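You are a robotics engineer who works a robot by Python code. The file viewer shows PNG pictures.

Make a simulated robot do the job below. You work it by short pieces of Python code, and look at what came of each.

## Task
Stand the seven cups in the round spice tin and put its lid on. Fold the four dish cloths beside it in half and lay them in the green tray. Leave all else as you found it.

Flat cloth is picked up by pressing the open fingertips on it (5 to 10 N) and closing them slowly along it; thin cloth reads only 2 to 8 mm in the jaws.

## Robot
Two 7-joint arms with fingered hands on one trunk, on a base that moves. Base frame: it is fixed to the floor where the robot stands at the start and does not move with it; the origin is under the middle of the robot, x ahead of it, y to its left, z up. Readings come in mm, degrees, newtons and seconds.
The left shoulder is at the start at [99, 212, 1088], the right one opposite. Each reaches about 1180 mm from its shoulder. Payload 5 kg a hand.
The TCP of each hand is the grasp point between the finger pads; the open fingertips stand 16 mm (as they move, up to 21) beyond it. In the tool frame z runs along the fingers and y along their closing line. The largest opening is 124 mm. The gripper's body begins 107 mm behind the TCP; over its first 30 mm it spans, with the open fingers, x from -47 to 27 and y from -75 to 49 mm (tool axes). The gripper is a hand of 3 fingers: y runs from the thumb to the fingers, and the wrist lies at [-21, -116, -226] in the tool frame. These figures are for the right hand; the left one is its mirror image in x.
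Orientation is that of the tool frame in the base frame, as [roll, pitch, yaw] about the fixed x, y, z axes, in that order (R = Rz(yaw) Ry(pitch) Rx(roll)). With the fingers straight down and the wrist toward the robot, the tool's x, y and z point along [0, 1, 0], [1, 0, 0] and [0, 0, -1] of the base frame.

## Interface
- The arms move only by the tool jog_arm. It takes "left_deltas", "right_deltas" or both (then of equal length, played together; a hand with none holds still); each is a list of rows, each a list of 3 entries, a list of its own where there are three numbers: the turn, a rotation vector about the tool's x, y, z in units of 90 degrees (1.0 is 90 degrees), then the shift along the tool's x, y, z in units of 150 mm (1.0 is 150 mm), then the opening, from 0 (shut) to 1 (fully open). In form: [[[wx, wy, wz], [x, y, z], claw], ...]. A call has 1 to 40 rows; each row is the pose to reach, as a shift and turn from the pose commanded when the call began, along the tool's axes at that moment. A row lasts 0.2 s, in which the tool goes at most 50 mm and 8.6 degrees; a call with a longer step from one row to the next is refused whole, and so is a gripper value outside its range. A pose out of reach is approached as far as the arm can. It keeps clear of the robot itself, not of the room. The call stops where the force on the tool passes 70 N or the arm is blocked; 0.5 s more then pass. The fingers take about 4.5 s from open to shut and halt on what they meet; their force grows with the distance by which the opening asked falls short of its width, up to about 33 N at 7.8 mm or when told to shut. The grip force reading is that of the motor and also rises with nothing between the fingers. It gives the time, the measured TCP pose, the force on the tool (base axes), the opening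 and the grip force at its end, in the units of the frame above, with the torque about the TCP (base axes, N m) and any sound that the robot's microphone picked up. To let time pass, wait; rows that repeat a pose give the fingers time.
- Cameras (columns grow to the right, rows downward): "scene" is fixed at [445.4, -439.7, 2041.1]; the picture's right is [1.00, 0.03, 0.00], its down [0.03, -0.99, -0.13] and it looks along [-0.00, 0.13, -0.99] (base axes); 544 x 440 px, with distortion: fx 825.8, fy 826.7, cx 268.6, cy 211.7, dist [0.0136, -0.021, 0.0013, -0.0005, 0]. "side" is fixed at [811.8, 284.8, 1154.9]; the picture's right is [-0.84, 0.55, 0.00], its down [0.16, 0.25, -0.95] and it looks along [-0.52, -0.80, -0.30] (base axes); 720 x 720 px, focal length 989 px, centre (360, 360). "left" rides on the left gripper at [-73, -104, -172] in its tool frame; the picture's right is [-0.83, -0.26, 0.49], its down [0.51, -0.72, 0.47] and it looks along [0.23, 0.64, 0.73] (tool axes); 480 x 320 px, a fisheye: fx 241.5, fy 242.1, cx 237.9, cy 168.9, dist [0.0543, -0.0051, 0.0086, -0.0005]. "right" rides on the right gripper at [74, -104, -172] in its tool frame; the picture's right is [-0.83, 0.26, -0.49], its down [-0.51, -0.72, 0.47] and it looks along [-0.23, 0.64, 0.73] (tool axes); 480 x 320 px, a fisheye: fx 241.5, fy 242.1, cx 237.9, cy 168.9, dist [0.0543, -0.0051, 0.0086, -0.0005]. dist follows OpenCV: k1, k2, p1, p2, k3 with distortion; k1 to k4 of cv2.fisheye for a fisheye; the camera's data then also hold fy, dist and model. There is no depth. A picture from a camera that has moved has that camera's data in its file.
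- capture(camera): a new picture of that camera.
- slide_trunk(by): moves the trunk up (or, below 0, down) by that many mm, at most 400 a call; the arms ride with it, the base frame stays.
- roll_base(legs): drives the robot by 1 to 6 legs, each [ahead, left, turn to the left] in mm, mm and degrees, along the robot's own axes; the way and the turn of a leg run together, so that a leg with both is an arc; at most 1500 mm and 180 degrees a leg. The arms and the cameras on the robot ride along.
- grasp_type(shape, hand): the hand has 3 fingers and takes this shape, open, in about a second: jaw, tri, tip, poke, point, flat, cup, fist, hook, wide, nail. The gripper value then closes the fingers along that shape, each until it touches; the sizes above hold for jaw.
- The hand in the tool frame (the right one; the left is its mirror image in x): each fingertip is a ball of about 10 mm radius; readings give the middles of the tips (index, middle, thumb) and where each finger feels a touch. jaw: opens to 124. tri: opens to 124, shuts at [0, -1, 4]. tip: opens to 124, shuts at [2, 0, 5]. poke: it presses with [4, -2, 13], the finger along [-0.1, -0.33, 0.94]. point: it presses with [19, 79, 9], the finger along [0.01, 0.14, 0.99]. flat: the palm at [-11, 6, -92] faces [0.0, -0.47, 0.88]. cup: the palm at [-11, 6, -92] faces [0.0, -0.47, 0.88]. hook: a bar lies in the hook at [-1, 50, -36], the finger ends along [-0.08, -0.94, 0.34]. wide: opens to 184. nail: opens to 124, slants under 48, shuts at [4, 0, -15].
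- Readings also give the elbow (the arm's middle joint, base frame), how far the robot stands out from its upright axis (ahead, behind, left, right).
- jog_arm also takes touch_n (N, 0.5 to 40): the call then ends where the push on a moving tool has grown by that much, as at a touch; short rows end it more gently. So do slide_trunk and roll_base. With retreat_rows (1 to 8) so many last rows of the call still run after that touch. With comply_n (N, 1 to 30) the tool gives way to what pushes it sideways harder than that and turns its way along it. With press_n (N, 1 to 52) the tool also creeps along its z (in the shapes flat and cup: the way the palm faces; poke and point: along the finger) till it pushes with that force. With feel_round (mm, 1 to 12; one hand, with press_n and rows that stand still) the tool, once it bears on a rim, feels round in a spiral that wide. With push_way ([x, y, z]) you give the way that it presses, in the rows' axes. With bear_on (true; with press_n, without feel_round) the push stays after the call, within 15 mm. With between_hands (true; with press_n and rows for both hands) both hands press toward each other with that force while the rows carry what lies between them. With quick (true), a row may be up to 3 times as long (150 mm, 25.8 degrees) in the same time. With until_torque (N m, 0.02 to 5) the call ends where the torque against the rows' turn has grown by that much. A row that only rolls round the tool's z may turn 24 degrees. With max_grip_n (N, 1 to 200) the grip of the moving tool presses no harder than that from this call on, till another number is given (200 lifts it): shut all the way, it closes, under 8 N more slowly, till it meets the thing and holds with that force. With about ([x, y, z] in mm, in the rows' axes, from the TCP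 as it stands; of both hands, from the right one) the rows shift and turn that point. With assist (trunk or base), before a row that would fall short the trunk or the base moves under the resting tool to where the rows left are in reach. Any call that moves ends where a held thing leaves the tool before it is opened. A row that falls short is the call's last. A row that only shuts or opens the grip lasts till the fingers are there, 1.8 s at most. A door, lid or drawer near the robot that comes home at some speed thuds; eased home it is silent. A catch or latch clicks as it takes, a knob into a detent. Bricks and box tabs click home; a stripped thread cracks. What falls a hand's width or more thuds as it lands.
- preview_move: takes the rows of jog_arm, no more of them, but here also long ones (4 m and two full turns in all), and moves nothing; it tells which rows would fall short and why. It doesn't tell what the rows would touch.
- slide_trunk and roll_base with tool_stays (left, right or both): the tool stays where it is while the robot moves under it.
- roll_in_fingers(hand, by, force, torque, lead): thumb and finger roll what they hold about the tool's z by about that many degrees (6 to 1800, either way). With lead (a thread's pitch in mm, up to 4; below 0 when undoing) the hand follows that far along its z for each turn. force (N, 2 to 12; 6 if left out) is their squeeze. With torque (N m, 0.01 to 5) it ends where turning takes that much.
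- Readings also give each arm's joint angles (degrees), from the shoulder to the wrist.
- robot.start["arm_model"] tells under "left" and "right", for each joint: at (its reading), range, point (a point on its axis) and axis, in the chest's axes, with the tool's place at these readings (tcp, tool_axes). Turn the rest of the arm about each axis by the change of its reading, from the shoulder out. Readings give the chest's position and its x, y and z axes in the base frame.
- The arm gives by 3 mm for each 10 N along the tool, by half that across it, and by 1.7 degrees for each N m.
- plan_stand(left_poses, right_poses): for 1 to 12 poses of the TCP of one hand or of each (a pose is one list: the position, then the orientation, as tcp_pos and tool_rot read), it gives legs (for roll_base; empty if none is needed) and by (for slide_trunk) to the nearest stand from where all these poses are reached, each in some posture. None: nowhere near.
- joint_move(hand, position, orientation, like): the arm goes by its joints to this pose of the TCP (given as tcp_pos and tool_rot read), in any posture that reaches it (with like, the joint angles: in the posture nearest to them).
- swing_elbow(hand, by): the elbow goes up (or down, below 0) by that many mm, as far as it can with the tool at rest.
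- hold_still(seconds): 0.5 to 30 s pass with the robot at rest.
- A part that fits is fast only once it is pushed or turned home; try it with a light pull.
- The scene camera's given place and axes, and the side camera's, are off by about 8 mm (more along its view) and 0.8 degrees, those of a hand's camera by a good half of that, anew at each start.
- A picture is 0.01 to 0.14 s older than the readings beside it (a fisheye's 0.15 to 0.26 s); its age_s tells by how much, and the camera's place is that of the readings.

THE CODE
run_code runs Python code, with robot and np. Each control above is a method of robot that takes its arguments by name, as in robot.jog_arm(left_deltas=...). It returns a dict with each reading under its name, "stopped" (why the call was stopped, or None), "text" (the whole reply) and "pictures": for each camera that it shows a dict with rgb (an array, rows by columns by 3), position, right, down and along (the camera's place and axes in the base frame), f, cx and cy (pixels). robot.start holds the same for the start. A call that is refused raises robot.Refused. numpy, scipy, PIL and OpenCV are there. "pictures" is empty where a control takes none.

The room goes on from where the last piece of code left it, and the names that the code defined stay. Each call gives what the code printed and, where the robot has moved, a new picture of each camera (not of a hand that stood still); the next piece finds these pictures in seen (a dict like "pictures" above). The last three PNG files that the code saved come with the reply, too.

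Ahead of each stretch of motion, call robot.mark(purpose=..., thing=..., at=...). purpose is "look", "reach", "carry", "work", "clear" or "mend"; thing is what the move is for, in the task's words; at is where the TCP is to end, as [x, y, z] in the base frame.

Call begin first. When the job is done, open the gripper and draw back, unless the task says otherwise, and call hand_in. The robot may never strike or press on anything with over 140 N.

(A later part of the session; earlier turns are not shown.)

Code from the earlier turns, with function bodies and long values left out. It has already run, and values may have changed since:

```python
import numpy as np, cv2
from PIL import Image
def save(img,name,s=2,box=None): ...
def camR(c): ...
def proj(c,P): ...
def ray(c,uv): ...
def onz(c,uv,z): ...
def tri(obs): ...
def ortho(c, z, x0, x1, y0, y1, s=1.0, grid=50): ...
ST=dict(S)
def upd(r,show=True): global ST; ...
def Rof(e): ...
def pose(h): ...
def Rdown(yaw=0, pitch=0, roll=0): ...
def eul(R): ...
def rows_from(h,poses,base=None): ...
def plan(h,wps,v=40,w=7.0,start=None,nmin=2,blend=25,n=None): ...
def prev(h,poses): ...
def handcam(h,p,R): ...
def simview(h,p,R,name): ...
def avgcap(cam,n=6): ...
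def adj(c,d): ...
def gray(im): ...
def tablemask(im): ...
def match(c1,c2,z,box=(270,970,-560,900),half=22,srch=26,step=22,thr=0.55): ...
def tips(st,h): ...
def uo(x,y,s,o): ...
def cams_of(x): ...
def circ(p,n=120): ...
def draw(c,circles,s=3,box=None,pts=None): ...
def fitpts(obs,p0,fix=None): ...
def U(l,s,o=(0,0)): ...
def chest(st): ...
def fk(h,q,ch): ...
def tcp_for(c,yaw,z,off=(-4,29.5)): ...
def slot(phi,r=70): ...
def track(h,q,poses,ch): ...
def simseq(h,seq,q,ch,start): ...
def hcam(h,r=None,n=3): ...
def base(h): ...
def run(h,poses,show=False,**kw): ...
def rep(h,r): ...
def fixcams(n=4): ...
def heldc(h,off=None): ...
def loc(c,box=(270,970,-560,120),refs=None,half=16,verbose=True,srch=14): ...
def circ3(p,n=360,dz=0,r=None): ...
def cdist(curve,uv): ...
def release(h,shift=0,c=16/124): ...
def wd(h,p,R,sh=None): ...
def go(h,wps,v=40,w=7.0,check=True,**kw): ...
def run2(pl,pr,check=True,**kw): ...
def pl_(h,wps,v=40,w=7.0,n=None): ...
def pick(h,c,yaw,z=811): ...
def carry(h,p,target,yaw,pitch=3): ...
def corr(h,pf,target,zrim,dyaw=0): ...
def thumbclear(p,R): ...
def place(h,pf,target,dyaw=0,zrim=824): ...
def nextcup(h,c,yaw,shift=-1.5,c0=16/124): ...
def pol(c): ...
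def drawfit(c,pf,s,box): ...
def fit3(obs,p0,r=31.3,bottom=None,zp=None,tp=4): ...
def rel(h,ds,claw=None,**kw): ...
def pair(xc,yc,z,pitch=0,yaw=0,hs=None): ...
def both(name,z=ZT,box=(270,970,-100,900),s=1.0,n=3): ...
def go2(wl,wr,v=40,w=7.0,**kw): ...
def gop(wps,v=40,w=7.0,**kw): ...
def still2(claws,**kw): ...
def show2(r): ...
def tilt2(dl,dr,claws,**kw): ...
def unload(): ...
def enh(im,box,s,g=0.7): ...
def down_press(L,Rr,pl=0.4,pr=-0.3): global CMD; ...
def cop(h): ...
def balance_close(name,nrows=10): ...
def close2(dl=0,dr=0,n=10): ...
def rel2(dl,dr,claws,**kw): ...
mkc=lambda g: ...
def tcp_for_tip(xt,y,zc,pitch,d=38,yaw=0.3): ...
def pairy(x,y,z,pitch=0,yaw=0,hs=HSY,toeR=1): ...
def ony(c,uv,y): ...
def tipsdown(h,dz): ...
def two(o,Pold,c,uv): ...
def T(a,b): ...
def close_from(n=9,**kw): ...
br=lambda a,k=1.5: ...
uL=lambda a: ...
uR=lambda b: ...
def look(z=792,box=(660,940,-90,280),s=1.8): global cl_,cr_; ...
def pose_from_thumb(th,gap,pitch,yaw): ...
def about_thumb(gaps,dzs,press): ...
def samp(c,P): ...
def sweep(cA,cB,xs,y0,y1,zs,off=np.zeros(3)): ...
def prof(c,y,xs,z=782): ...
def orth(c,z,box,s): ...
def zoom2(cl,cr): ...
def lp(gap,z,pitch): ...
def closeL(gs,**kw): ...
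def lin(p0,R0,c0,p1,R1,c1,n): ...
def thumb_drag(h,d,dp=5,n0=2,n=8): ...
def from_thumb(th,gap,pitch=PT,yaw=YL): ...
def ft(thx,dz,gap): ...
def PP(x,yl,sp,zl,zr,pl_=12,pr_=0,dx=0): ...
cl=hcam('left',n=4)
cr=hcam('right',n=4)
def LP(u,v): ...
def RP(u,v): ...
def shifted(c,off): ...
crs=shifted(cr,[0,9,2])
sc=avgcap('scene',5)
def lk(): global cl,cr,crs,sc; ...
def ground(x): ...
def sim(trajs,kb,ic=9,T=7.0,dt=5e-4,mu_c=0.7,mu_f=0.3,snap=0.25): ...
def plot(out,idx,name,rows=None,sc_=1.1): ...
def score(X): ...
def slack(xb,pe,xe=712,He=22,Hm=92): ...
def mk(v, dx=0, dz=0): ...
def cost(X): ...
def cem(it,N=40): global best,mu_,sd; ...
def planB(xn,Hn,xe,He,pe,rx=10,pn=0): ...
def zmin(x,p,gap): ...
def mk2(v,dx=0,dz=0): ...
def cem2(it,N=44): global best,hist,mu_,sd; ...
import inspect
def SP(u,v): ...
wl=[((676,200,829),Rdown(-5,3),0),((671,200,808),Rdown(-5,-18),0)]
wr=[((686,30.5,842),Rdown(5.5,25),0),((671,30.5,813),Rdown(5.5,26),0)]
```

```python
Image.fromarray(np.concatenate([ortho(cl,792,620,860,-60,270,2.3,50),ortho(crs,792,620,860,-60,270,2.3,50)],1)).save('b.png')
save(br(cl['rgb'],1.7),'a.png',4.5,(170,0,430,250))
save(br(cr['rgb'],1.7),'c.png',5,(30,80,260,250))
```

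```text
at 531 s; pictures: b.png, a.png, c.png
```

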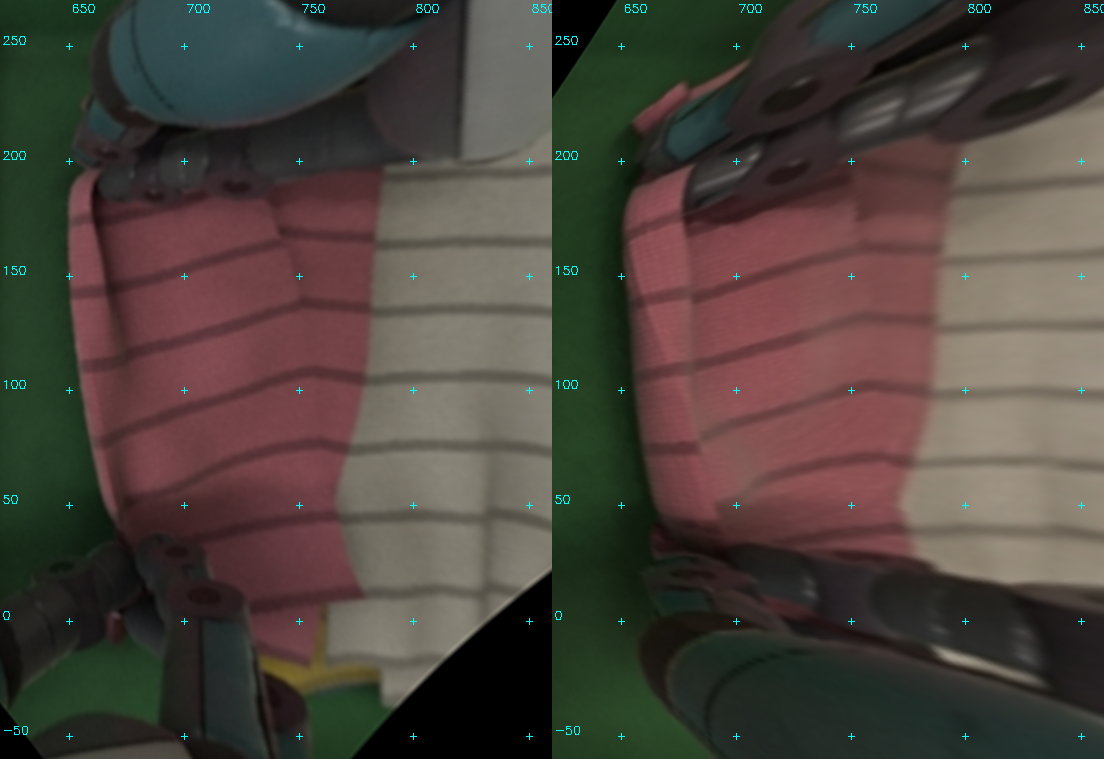

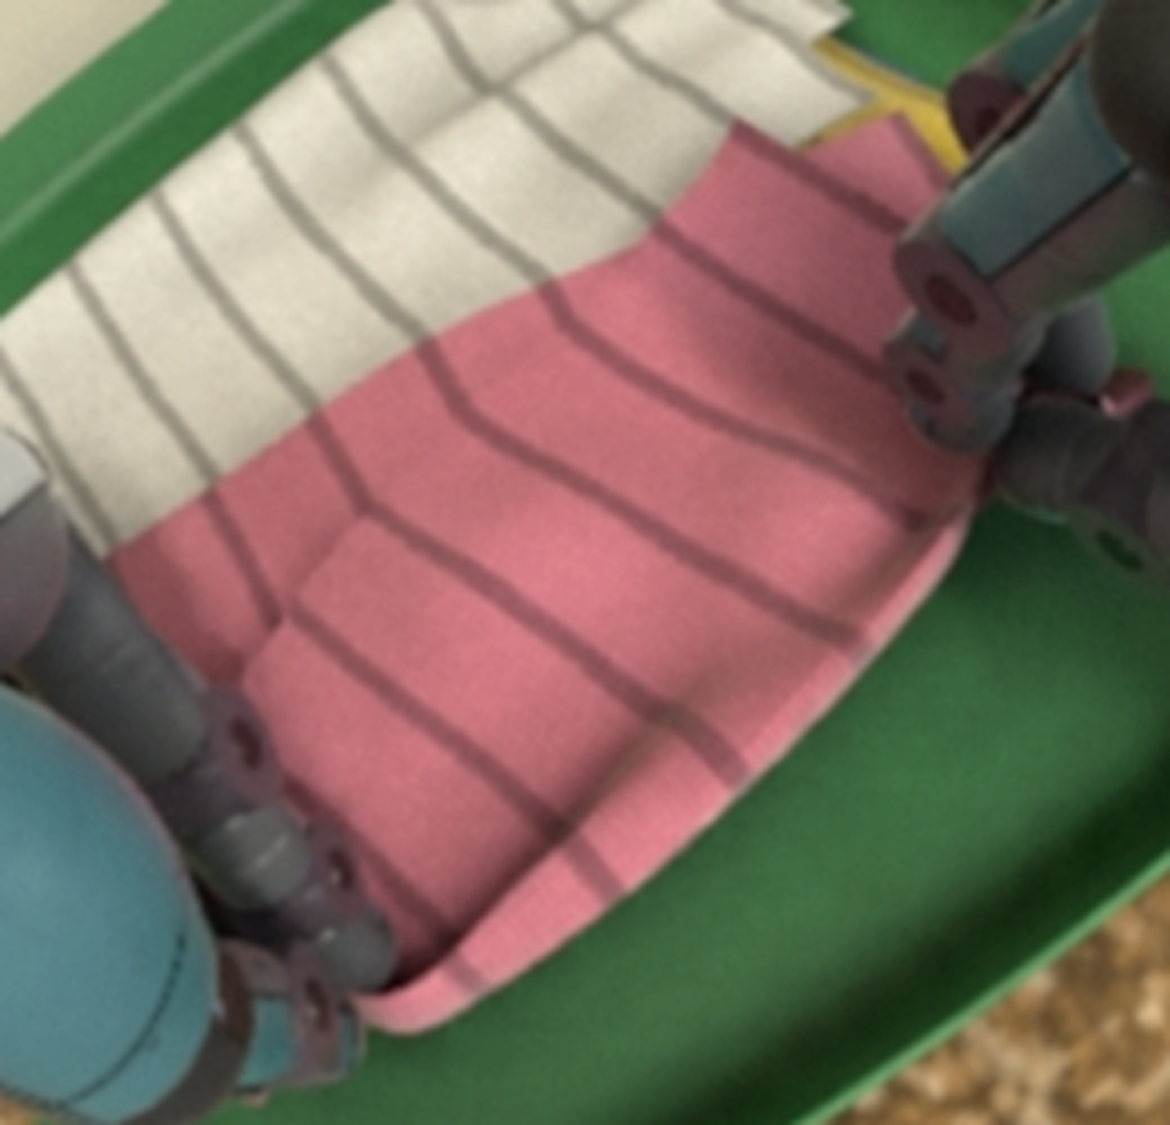

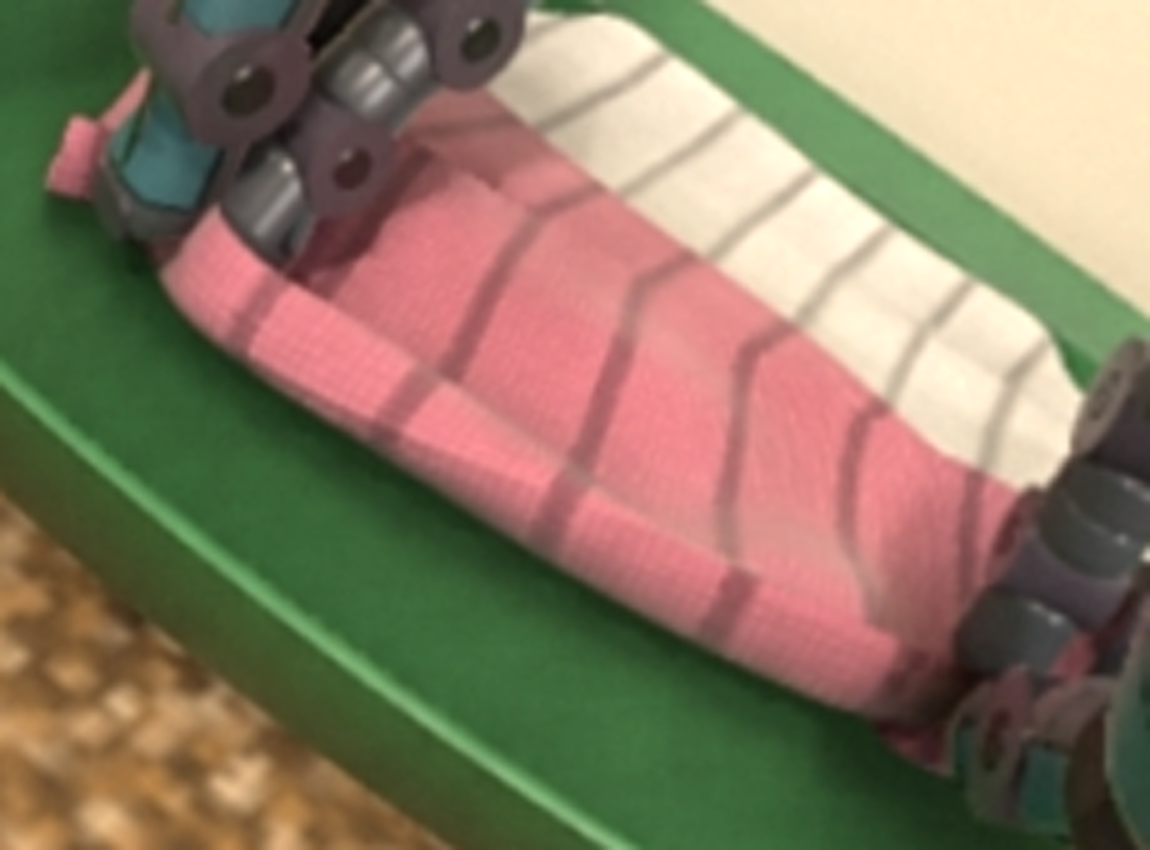

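```python
print([ (x,round(float(ground(np.array([x]))[0]),1)) for x in range(690,800,8)])
for p,R in [((699,197,809),Rdown(-8,6)),((714,194.5,810),Rdown(-10,15))]:
    print([np.round(np.array(p)+R.apply(t),1) for t in ST['left_fingertips']])
```

```text
[(690, 0.0), (698, 0.0), (706, 6.0), (714, 11.2), (722, 8.2), (730, 6.0), (738, 6.0), (746, 6.0), (754, 6.0), (762, 9.0), (770, 9.0), (778, 9.0), (786, 9.0), (794, 9.0)]
[array([700.7, 185.5, 804.5]), array([707.9, 210.8, 804.6]), array([691. , 200.2, 805. ])]
[array([715.9, 182.8, 806.1]), array([724. , 207.9, 806.7]), array([706.9, 197.9, 804.8])]
at 531 s; pictures: none, as the robot has not moved
```

```python
robot.mark(purpose='work',thing='pink dish cloth: bring the top edge onto the under edge',at=[713,194,812])
r=go('left',[((695,197.5,810),Rdown(-7,4),0),((712,194,812),Rdown(-9,14),0)],v=12,w=6)
lk()
Image.fromarray(np.concatenate([ortho(cl,792,620,860,-60,270,2.3,50),ortho(crs,792,620,860,-60,270,2.3,50)],1)).save('b.png')
```

```text
left t 533.2 stop None pos [712.3, 194.2, 812.2] rot [165.9, -0.1, 81.2] F [-0.3, 0.2, 0.7] gap 0.0 grip 18.0 tips [[-10.7, 2.3, 4.7], [14.7, 4.7, 7.0], [2.1, -9.5, 4.0]] elbow [409.8, 655.0, 1069.1]
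at 533 s; pictures: scene, left, side, l.png, s.png, b.png
```

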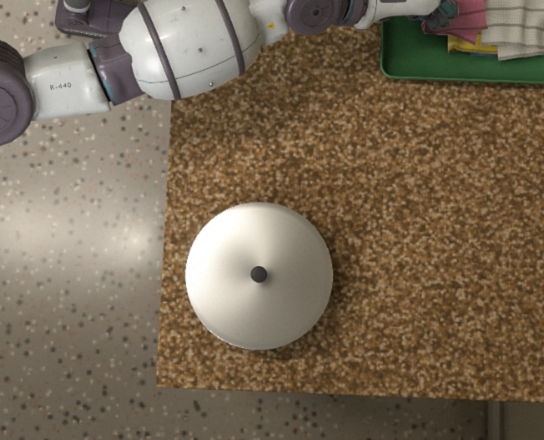

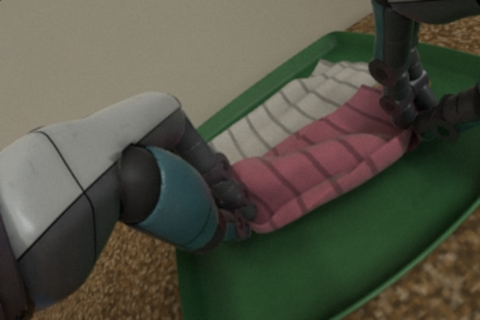

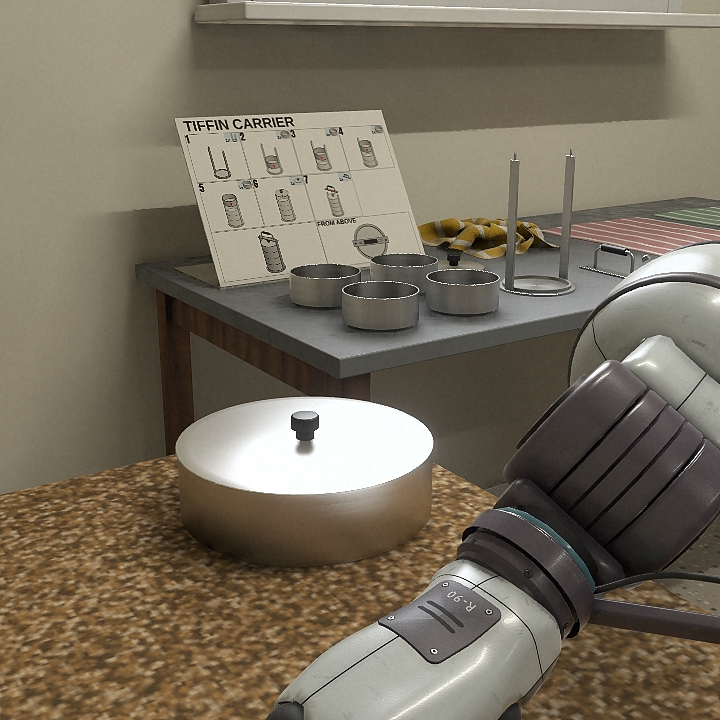

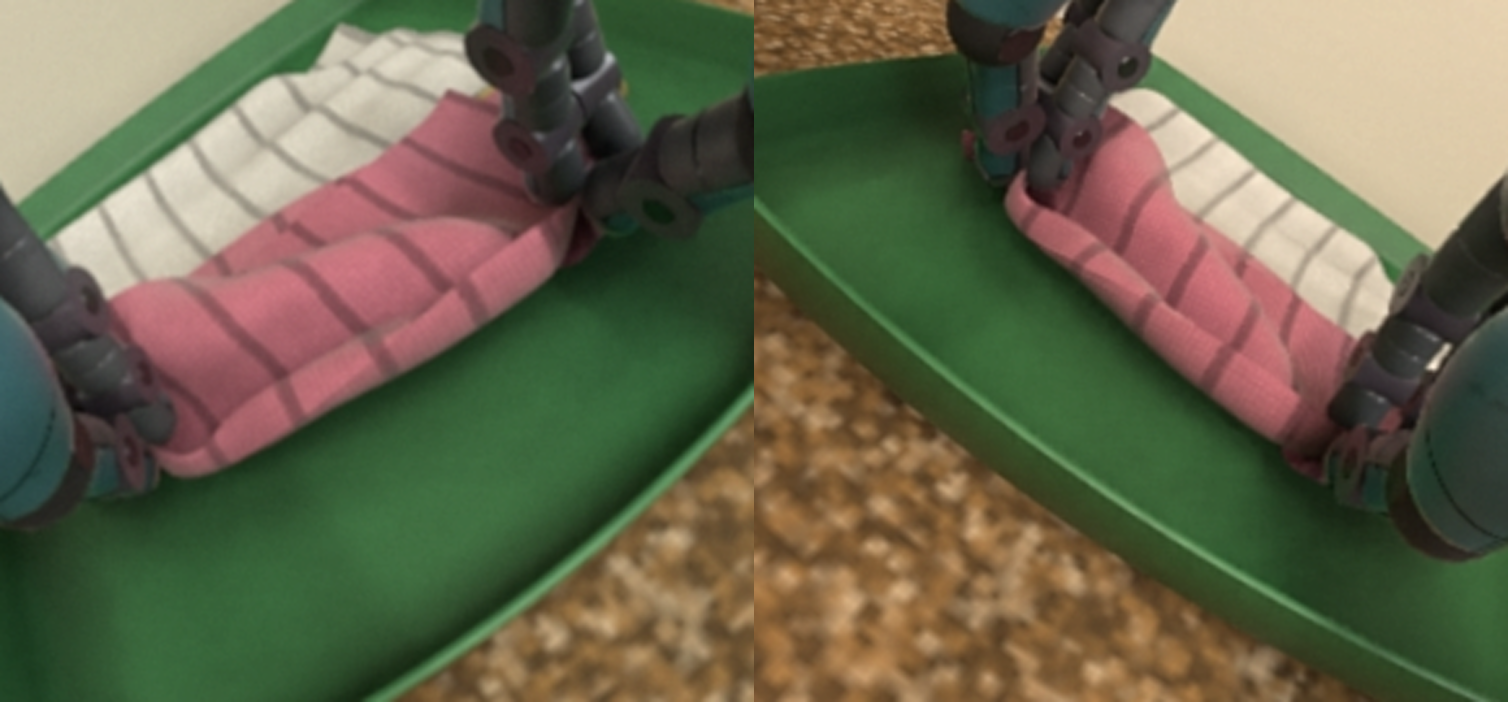

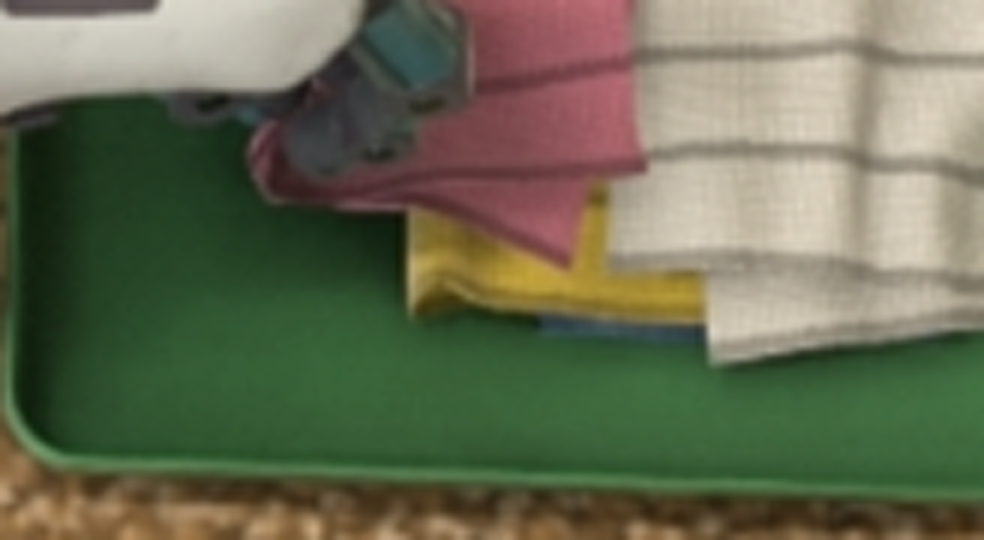

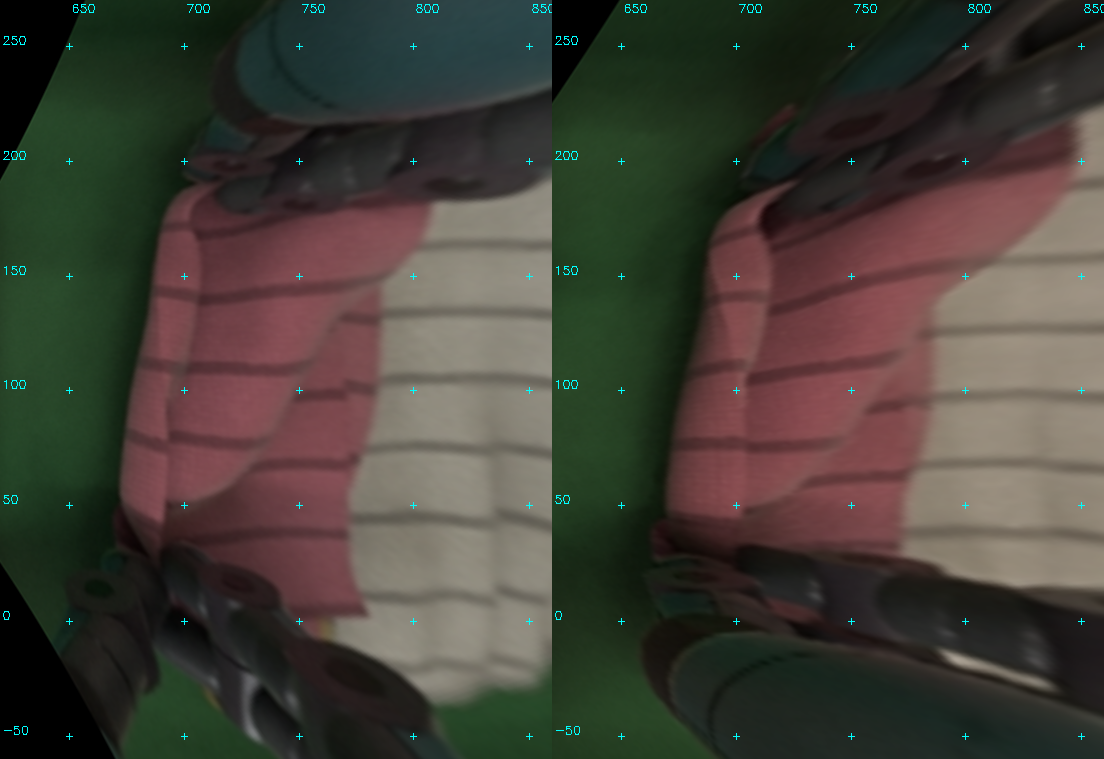

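```python
save(br(cl['rgb'],1.9),'a.png',5.5,(210,70,440,260))
save(br(cr['rgb'],1.8),'c.png',6,(65,80,250,245))
for nm,a,b in [('arch s6',(193,283),(1150,192)),('arch s5',(297,264),(1202,238)),('arch s4',(385,230),(1253,303)),('crest s6',(283,382),(1073,262)),('crest s5',(372,338),(1155,293)),('outl s5',(390,373),(1140,330)),('outl s6',(300,420),(1065,268))]:
    P,e=tri([(cl,LP(*a)),(crs,RP(*b))]); print(nm,np.round(P,1),e)
```

```text
arch s6 [766.8 146.7 798.7] [[-0.1, 1.7], [1.4, -0.4]]
arch s5 [730.1 111.8 809.1] [[0.2, -2.0], [-1.6, 0.4]]
arch s4 [725.1  79.8 800.8] [[0.1, -1.2], [-1.0, 0.3]]
crest s6 [705.6 143.2 786.2] [[-0.3, 4.6], [3.9, -1.0]]
crest s5 [690.9 110.4 800.4] [[0.2, -1.5], [-1.3, 0.3]]
outl s5 [689.8 109.5 783.6] [[0.5, -2.8], [-2.4, 0.4]]
outl s6 [690.7 143.4 788.4] [[0.0, -0.1], [-0.1, 0.0]]
at 533 s; pictures: a.png, c.png
```

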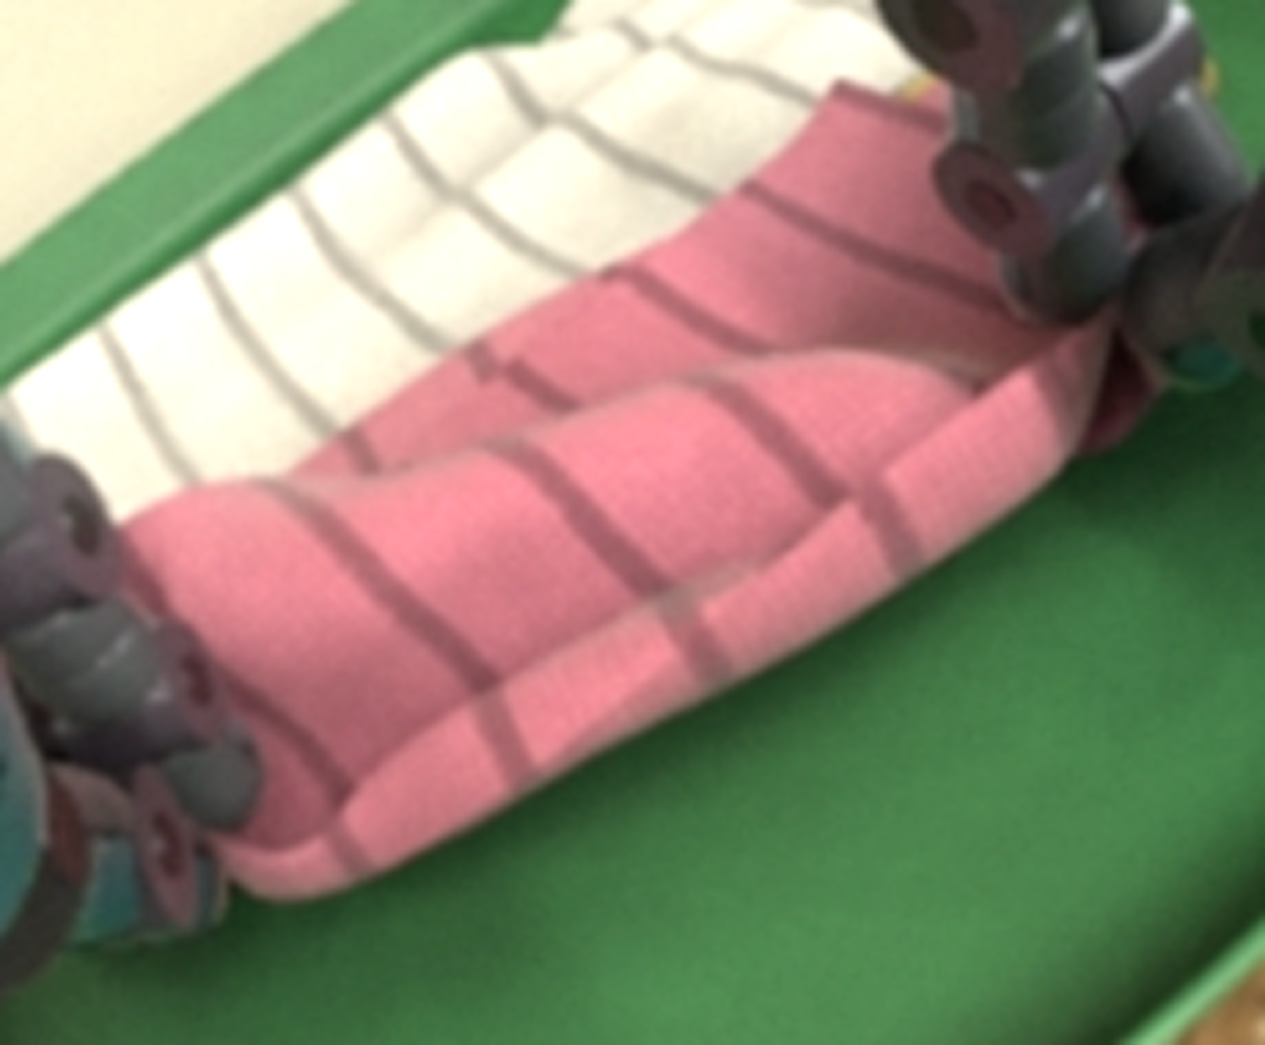

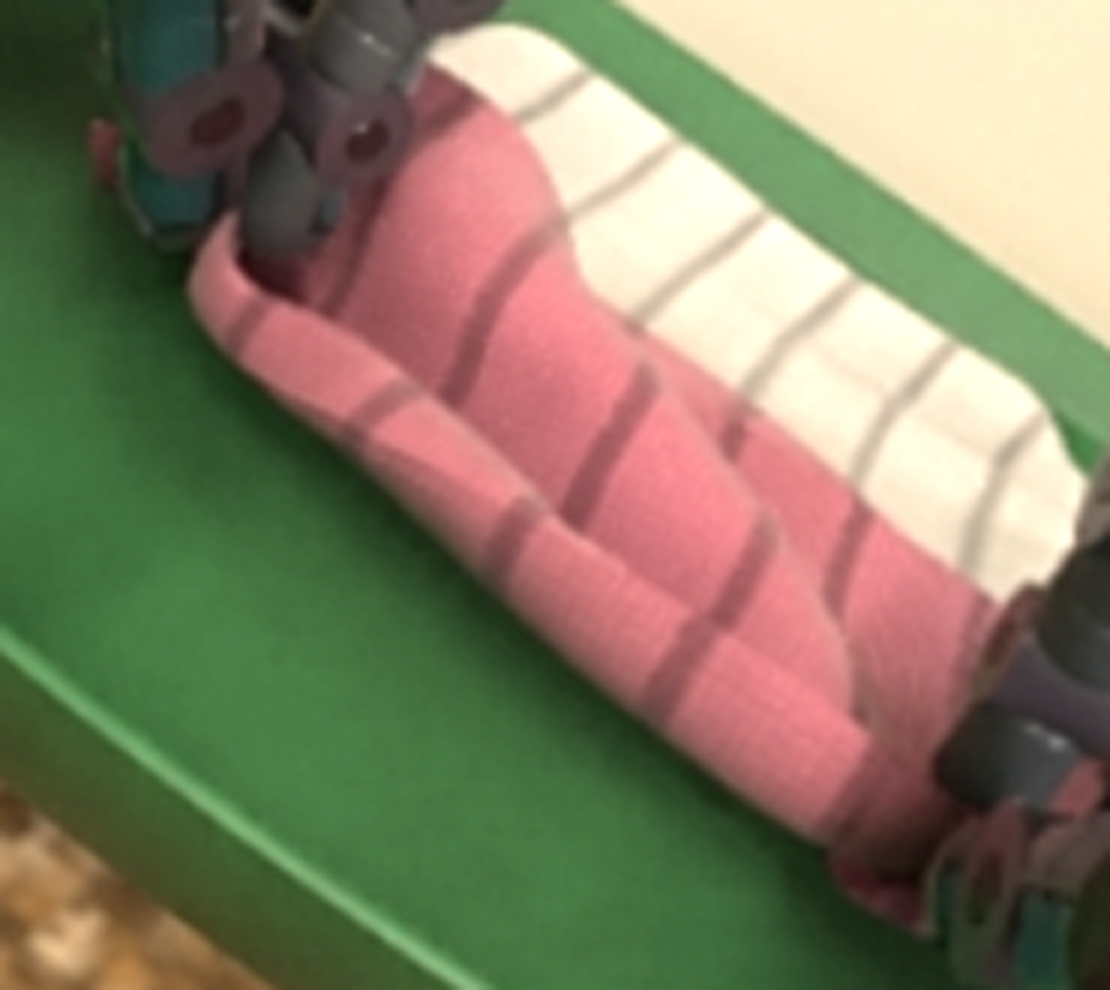

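```python
import time
def ground(x): return np.interp(x,[0,702,716,730,755,762,900],[0,0,13,7,6,9,9])
EX=[(0,796,195,4,0,1),(0.3,796,195,4,0,1),(0.6,806,172,6,0,1),(1.0,778,157,8,0,1),(1.4,752,129,9,0,1),(1.8,716,91,10,0,1),(2.3,676,46,3,0,1),(2.8,671,25,-18,0,1),(3.0,671,25,-18,0,1),(3.5,695,27,4,0,1),(4.0,712,29,14,0,1),(4.5,712,29,14,0,1)]
kbs=[0.3,0.6,1,2,4]
t0=time.time()
o1=sim([EX]*5,kbs,T=4.3,mu_c=0.7,mu_f=0.2)
print(time.time()-t0,len(o1))
plot(o1,[4,7,9,12,14,17],'a.png')
print(score(o1[-1][0]))
```

```text
1.6287033557891846 19
[(42, 34, 0, 107, 37, 799), (41, 33, 0, 107, 37, 798), (41, 33, 0, 106, 37, 798), (40, 33, 0, 106, 37, 798), (52, 39, 0, 120, 37, 811)]
at 533 s; pictures: a.png
```

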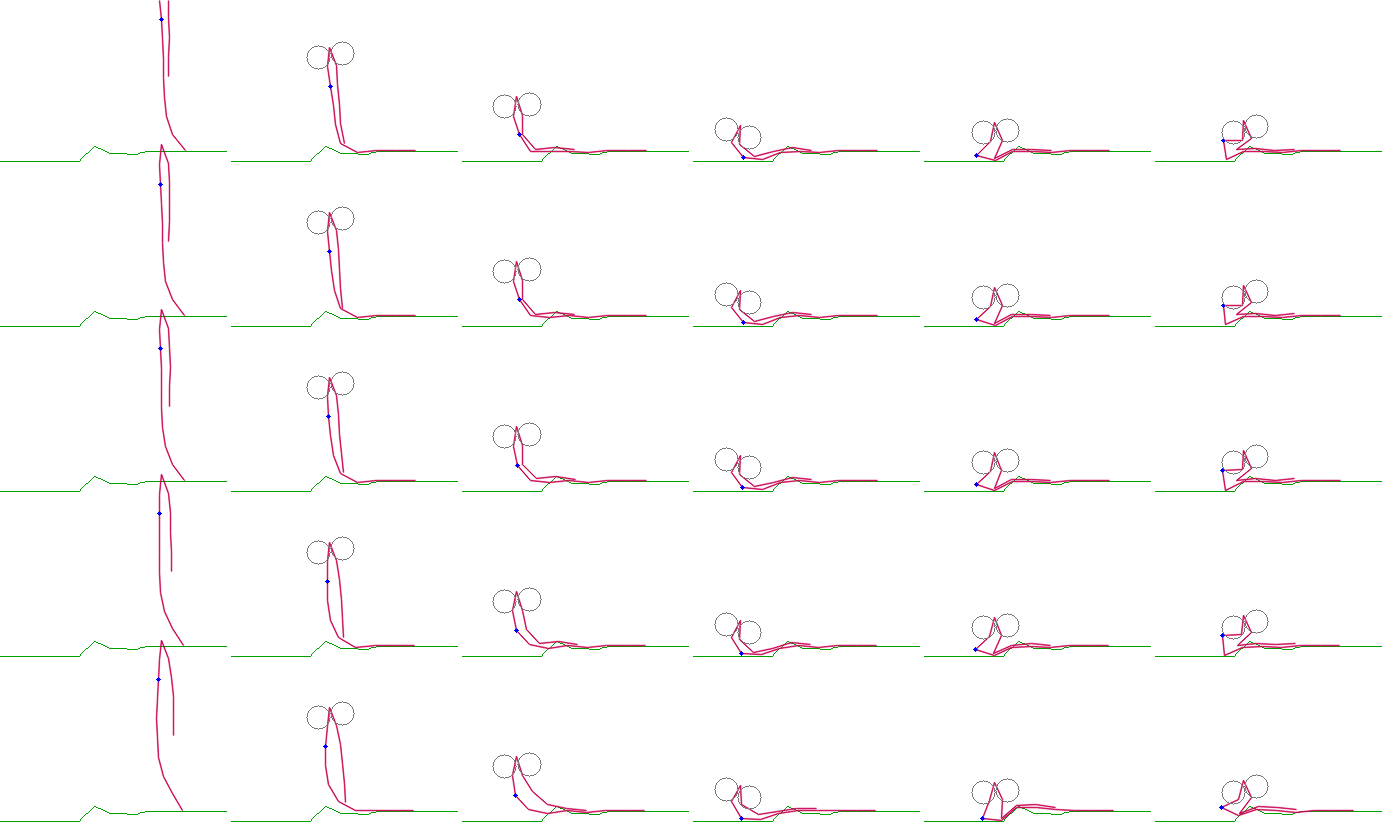

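```python
src=inspect.getsource(sim).replace("c=P-8*tz","c=P+CO[0]*tz+CO[1]*ty").replace("def sim(","def simb(")
exec(src)
CO=[3,-8]
rec=lambda pts:EX+[(4.5+0.5*(i+1),*p,0,1) for i,p in enumerate(pts)]
A=rec([(690,46,0),(672,44,-15),(688,37,-20),(703,25,-20),(703,25,-20)])
kbs=[0.6,1.5,3,5,8]
o1=simb([A]*5,kbs,T=7.2,mu_c=0.7,mu_f=0.15)
plot(o1,[12,17,22,24,26,28],'a.png')
print(score(o1[17][0])); print(score(o1[-1][0]))
```

```text
[(14, 32, 1, 81, 28, 768), (14, 42, 1, 121, 24, 803), (14, 42, 1, 121, 24, 803), (14, 42, 1, 121, 24, 803), (50, 47, 1, 139, 24, 838)]
[(27, 36, 1, 93, 25, 759), (-4, 23, 0, 106, 25, 759), (15, 40, 1, 116, 25, 779), (9, 35, 1, 111, 25, 774), (34, 31, 0, 122, 25, 801)]
at 533 s; pictures: a.png
```

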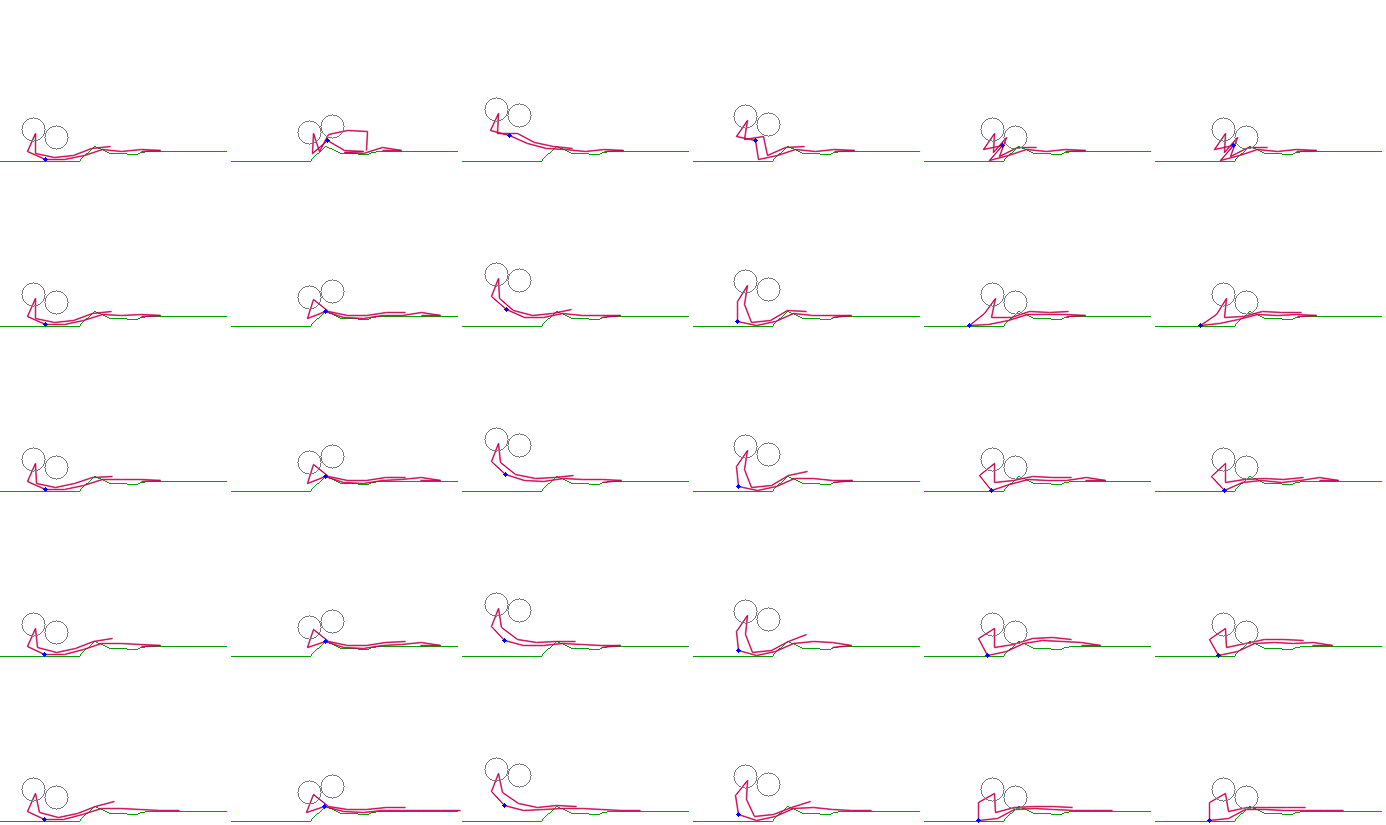

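```python
src=inspect.getsource(sim).replace("c=P-8*tz","c=P+CO[:,:1]*tz+CO[:,1:]*ty").replace("def sim(trajs,kb,","def simc(trajs,kb,CO,x0,kp,")
src=src.replace("0.24*ty),3e4),(ic+1,c+l*(0.97*tz+0.24*ty),3e4))","0.24*ty),kp),(ic+1,c+l*(0.97*tz+0.24*ty),kp))")
src=src.replace("    I,J=np.meshgrid","""    for b in range(B):
        cx,cz=TR[0,b,0]+CO[b,1],TR[0,b,1]-CO[b,0]; xs=np.arange(x0[b],cx+22,-1.); pts=np.concatenate([np.stack([xs,ground(xs)+1.2],-1),[[cx+6,12],[cx-3,cz-17],[cx,cz],[cx+5,cz-17],[cx+12,20],[cx+30,18],[cx+90,15]]])
        sl=np.concatenate([[0],np.cumsum(np.linalg.norm(np.diff(pts,axis=0),axis=1))]); sc_=sl[len(xs)+2]; q=sc_+(np.arange(n)-ic)*l
        X[b]=np.stack([np.interp(q,sl,pts[:,0]),np.interp(q,sl,pts[:,1])],-1)
        for i in range(n):
            if q[i]<0: X[b,i,0]-=q[i]
    I,J=np.meshgrid""")
exec(src)
def zmin(x,p,gap):
    a=np.radians(p); r=gap/2+11
    return max(ground(x-r*np.cos(a))+r*np.sin(a),ground(x+r*np.cos(a))-r*np.sin(a))+11+5.5
def mk3(v):
    w=v[:12].reshape(4,3); tt=[1.0,1.6,2.2,2.8]
    tr=[(0,695,60,0,0,1),(0.4,695,60,0,0,1)]
    for t,(x,z,p) in zip(tt,w):
        p=np.clip(p,-42,30); tr.append((t,x,max(z,zmin(x,p,0)),p,0,1))
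    _,x,z,p,_,_=tr[-1]; tr+=[(2.9,x,z,p,0,1),(2.91,x,z,p,4,0)]
    for t,(rx,rz,g_,rp) in zip([3.4,4.0],v[12:20].reshape(2,4)):
        g_=np.clip(g_,6,50); p=np.clip(rp,-42,35); x+=rx; z=max(z+rz,zmin(x,p,g_)); tr.append((t,x,z,p,g_,0))
    return tr+[(4.4,x,z+55,p,g_,0)]
PAR=[(1.5,(3,-8),785,3e4),(3,(3,-4),787,1e4),(5,(0,-8),783,3e4),(2.5,(5,-10),780,5e3),(4,(2,-2),790,2e4)]
def ev(vs,T=4.8):
    tr=[mk3(v) for v in vs for _ in PAR]; n=len(vs)
    o=simc(tr,[p[0] for p in PAR]*n,np.array([p[1] for p in PAR]*n,float),[p[2] for p in PAR]*n,np.array([p[3] for p in PAR]*n)[:,None],T=T,mu_c=0.8,mu_f=0.15)
    return o
v0=np.array([675,46,-10, 688,38,-20, 700,27,-20, 704,24,-15, 0,-3,20,-5, 15,0,26,10.])
t0=time.time(); o=ev([v0]); print(time.time()-t0); plot(o,[1,4,6,9,11,14,20],'a.png',sc_=1.0); print(score(o[11][0]),score(o[-1][0]))
```

```text
2.0809147357940674
[(33, 30, 0, 122, 30, 798), (36, 33, 1, 123, 29, 808), (33, 30, 0, 122, 33, 799), (48, 41, 1, 122, 29, 801), (35, 32, 0, 121, 30, 808)] [(35, 26, 0, 122, 12, 798), (35, 35, 1, 139, 14, 809), (35, 35, 1, 140, 12, 800), (35, 35, 1, 139, 13, 801), (35, 35, 1, 140, 14, 808)]
at 533 s; pictures: a.png
```

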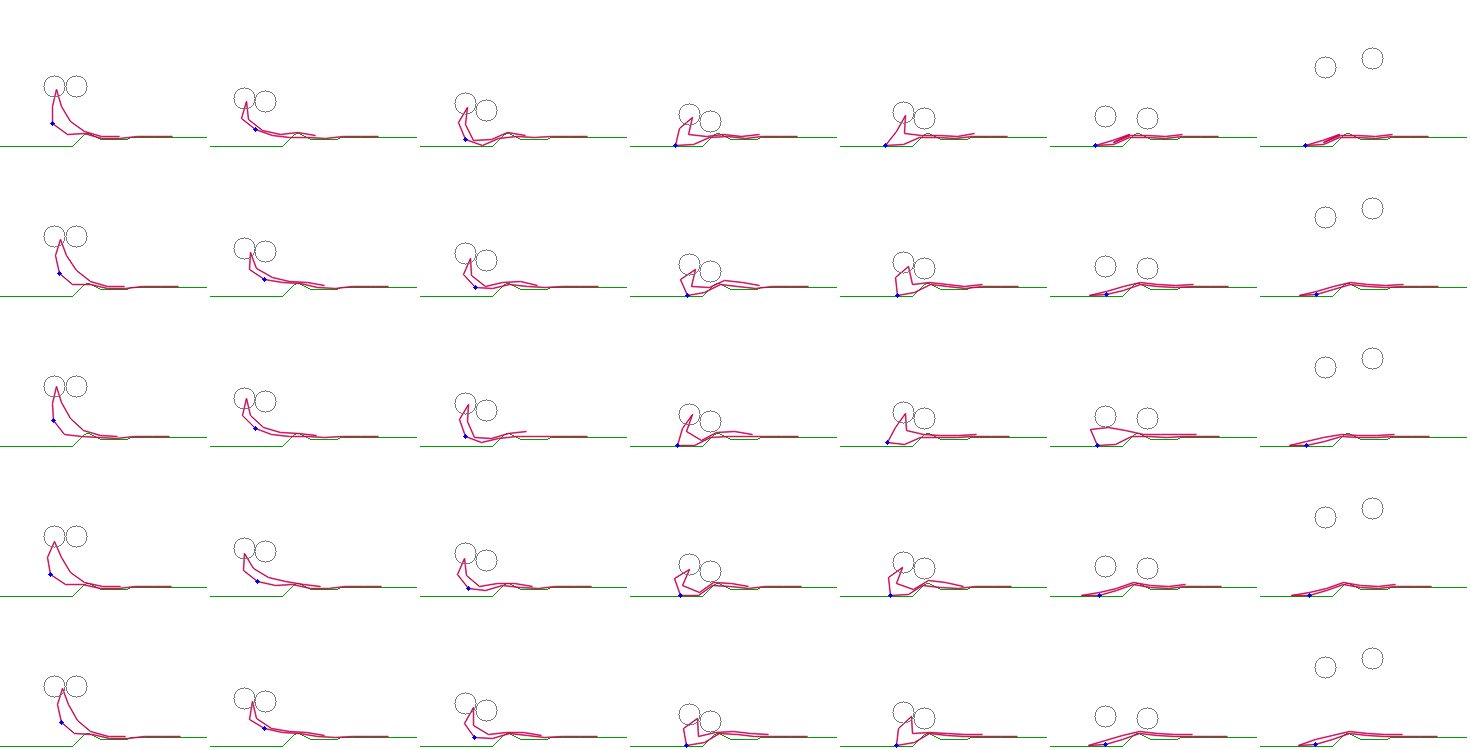

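```python
def cost(X):
    d=np.linalg.norm(X[:,:7]-X[:,:7:-1],axis=-1)
    return d.mean(1)*0.6+d[:,0]*0.4+0.4*np.maximum(X[:,:,1].max(1)-18,0)+0.15*np.abs(np.ptp(X[:,:,0],axis=1)-122)
rng=np.random.default_rng(0)
mu3=np.array([690,52,-15, 705,42,-20, 715,32,-15, 715,25,-5, 0,-3,20,0, 12,0,26,10.]); sd3=np.array([16,10,15]*4+[8,4,8,12,10,3,8,12.])
def cem(mu,sd,it,N=36,ne=7):
    for k in range(it):
        vs=mu+sd*rng.standard_normal((N,len(mu))); vs[0]=mu
        if 'best3' in globals() and best3 is not None: vs[1]=best3
        o=ev(vs); c=cost(o[-1][0]).reshape(N,-1); J=c.mean(1)*0.7+c.max(1)*0.3; i=np.argsort(J)[:ne]
        globals()['best3']=vs[i[0]]
        mu=0.25*mu+0.75*vs[i].mean(0); sd=0.4*sd+0.6*vs[i].std(0)
        print(k,np.round(J[0],1),np.round(J[i[:4]],1),np.round(c[i[0]],0),np.round(vs[i[0]]).astype(int).tolist())
    return mu,sd
best3=None
t0=time.time(); mu3,sd3=cem(mu3,sd3,4); print(time.time()-t0)
```

```text
0 64.2 [28.7 30.3 36.  36.5] [31. 30.  2. 22. 38.] [697, 48, -18, 697, 13, -18, 698, 22, -25, 727, 13, -27, 5, 0, 12, 7, 9, 1, 16, 20]
1 44.5 [19.8 26.  28.7 33.7] [34.  2.  2. 30.  2.] [680, 58, -39, 694, 35, -38, 694, 39, -11, 703, 27, 18, -7, -3, 37, 2, 15, 0, 16, 26]
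2 41.0 [13.1 14.4 19.8 24.7] [22.  2.  2. 18.  2.] [699, 47, -24, 694, 14, -21, 728, 32, -39, 717, 36, 30, 2, -4, 6, -17, 7, 2, 21, 15]
3 46.2 [13.1 22.4 25.  27.3] [22.  2.  2. 18.  2.] [699, 47, -24, 694, 14, -21, 728, 32, -39, 717, 36, 30, 2, -4, 6, -17, 7, 2, 21, 15]
95.97804975509644
at 533 s; pictures: none, as the robot has not moved
```

```python
t0=time.time(); mu3,sd3=cem(mu3,sd3,7,N=40); print(time.time()-t0); print(np.round(mu3),np.round(sd3))
o=ev([best3]); plot(o,[4,6,9,11,14,16,20],'a.png',sc_=1.0); print(score(o[-1][0]))
o=ev([mu3]); plot(o,[4,6,9,11,14,16,20],'b.png',sc_=1.0); print(score(o[-1][0]))
```

```text
0 37.2 [13.1 16.5 21.6 24. ] [22.  2.  2. 18.  2.] [699, 47, -24, 694, 14, -21, 728, 32, -39, 717, 36, 30, 2, -4, 6, -17, 7, 2, 21, 15]
1 22.2 [10.4 12.2 13.  13.1] [21.  2.  2.  2.  2.] [694, 42, -11, 683, 25, -15, 705, 31, -2, 722, 39, 37, 1, -1, 20, -2, 17, 0, 24, 19]
2 22.0 [ 5.9 10.4 14.6 17.1] [10.  2.  2.  2.  2.] [698, 54, -10, 697, 30, -27, 654, 35, -7, 727, 29, 38, 3, -1, 13, 3, 7, 2, 20, 29]
3 21.9 [ 5.9 15.9 17.9 18.1] [10.  2.  2.  2.  2.] [698, 54, -10, 697, 30, -27, 654, 35, -7, 727, 29, 38, 3, -1, 13, 3, 7, 2, 20, 29]
4 17.2 [ 5.8  5.9  9.2 16. ] [10.  2.  2.  2.  2.] [697, 43, -26, 712, 22, -22, 656, 31, -12, 726, 23, 26, 4, -3, 27, -7, 12, 0, 22, 4]
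5 12.0 [ 4.6  5.8 12.  13.9] [8. 2. 2. 2. 2.] [691, 45, -23, 701, 34, -14, 676, 23, -11, 723, 37, 31, 8, -3, 6, -2, 18, 0, 20, 19]
6 12.6 [ 4.6  4.6  5.8 11.4] [8. 2. 2. 2. 2.] [687, 53, -20, 704, 33, -26, 656, 28, 4, 725, 31, 31, 8, -2, 21, -7, 17, -1, 24, 25]
194.42942333221436
[695.  49. -21. 702.  31. -22. 673.  30.  -7. 725.  29.  31.   5.  -2.  19.  -7.  11.  -0.  21.  22.] [ 5.  3.  3.  5.  5.  5. 12.  3.  7.  2.  6.  3.  2.  1.  6.  3.  6.  1.  2. 10.]
[(0, 7, 1, 106, 12, 830), (0, 2, 0, 123, 16, 821), (0, 2, 0, 123, 16, 824), (0, 2, 0, 123, 14, 820), (0, 2, 0, 124, 12, 830)]
[(35, 35, 1, 141, 12, 855), (0, 2, 0, 123, 15, 821), (-1, 2, 0, 123, 16, 823), (0, 2, 0, 123, 12, 816), (0, 2, 0, 124, 13, 830)]
at 533 s; pictures: a.png, b.png
```

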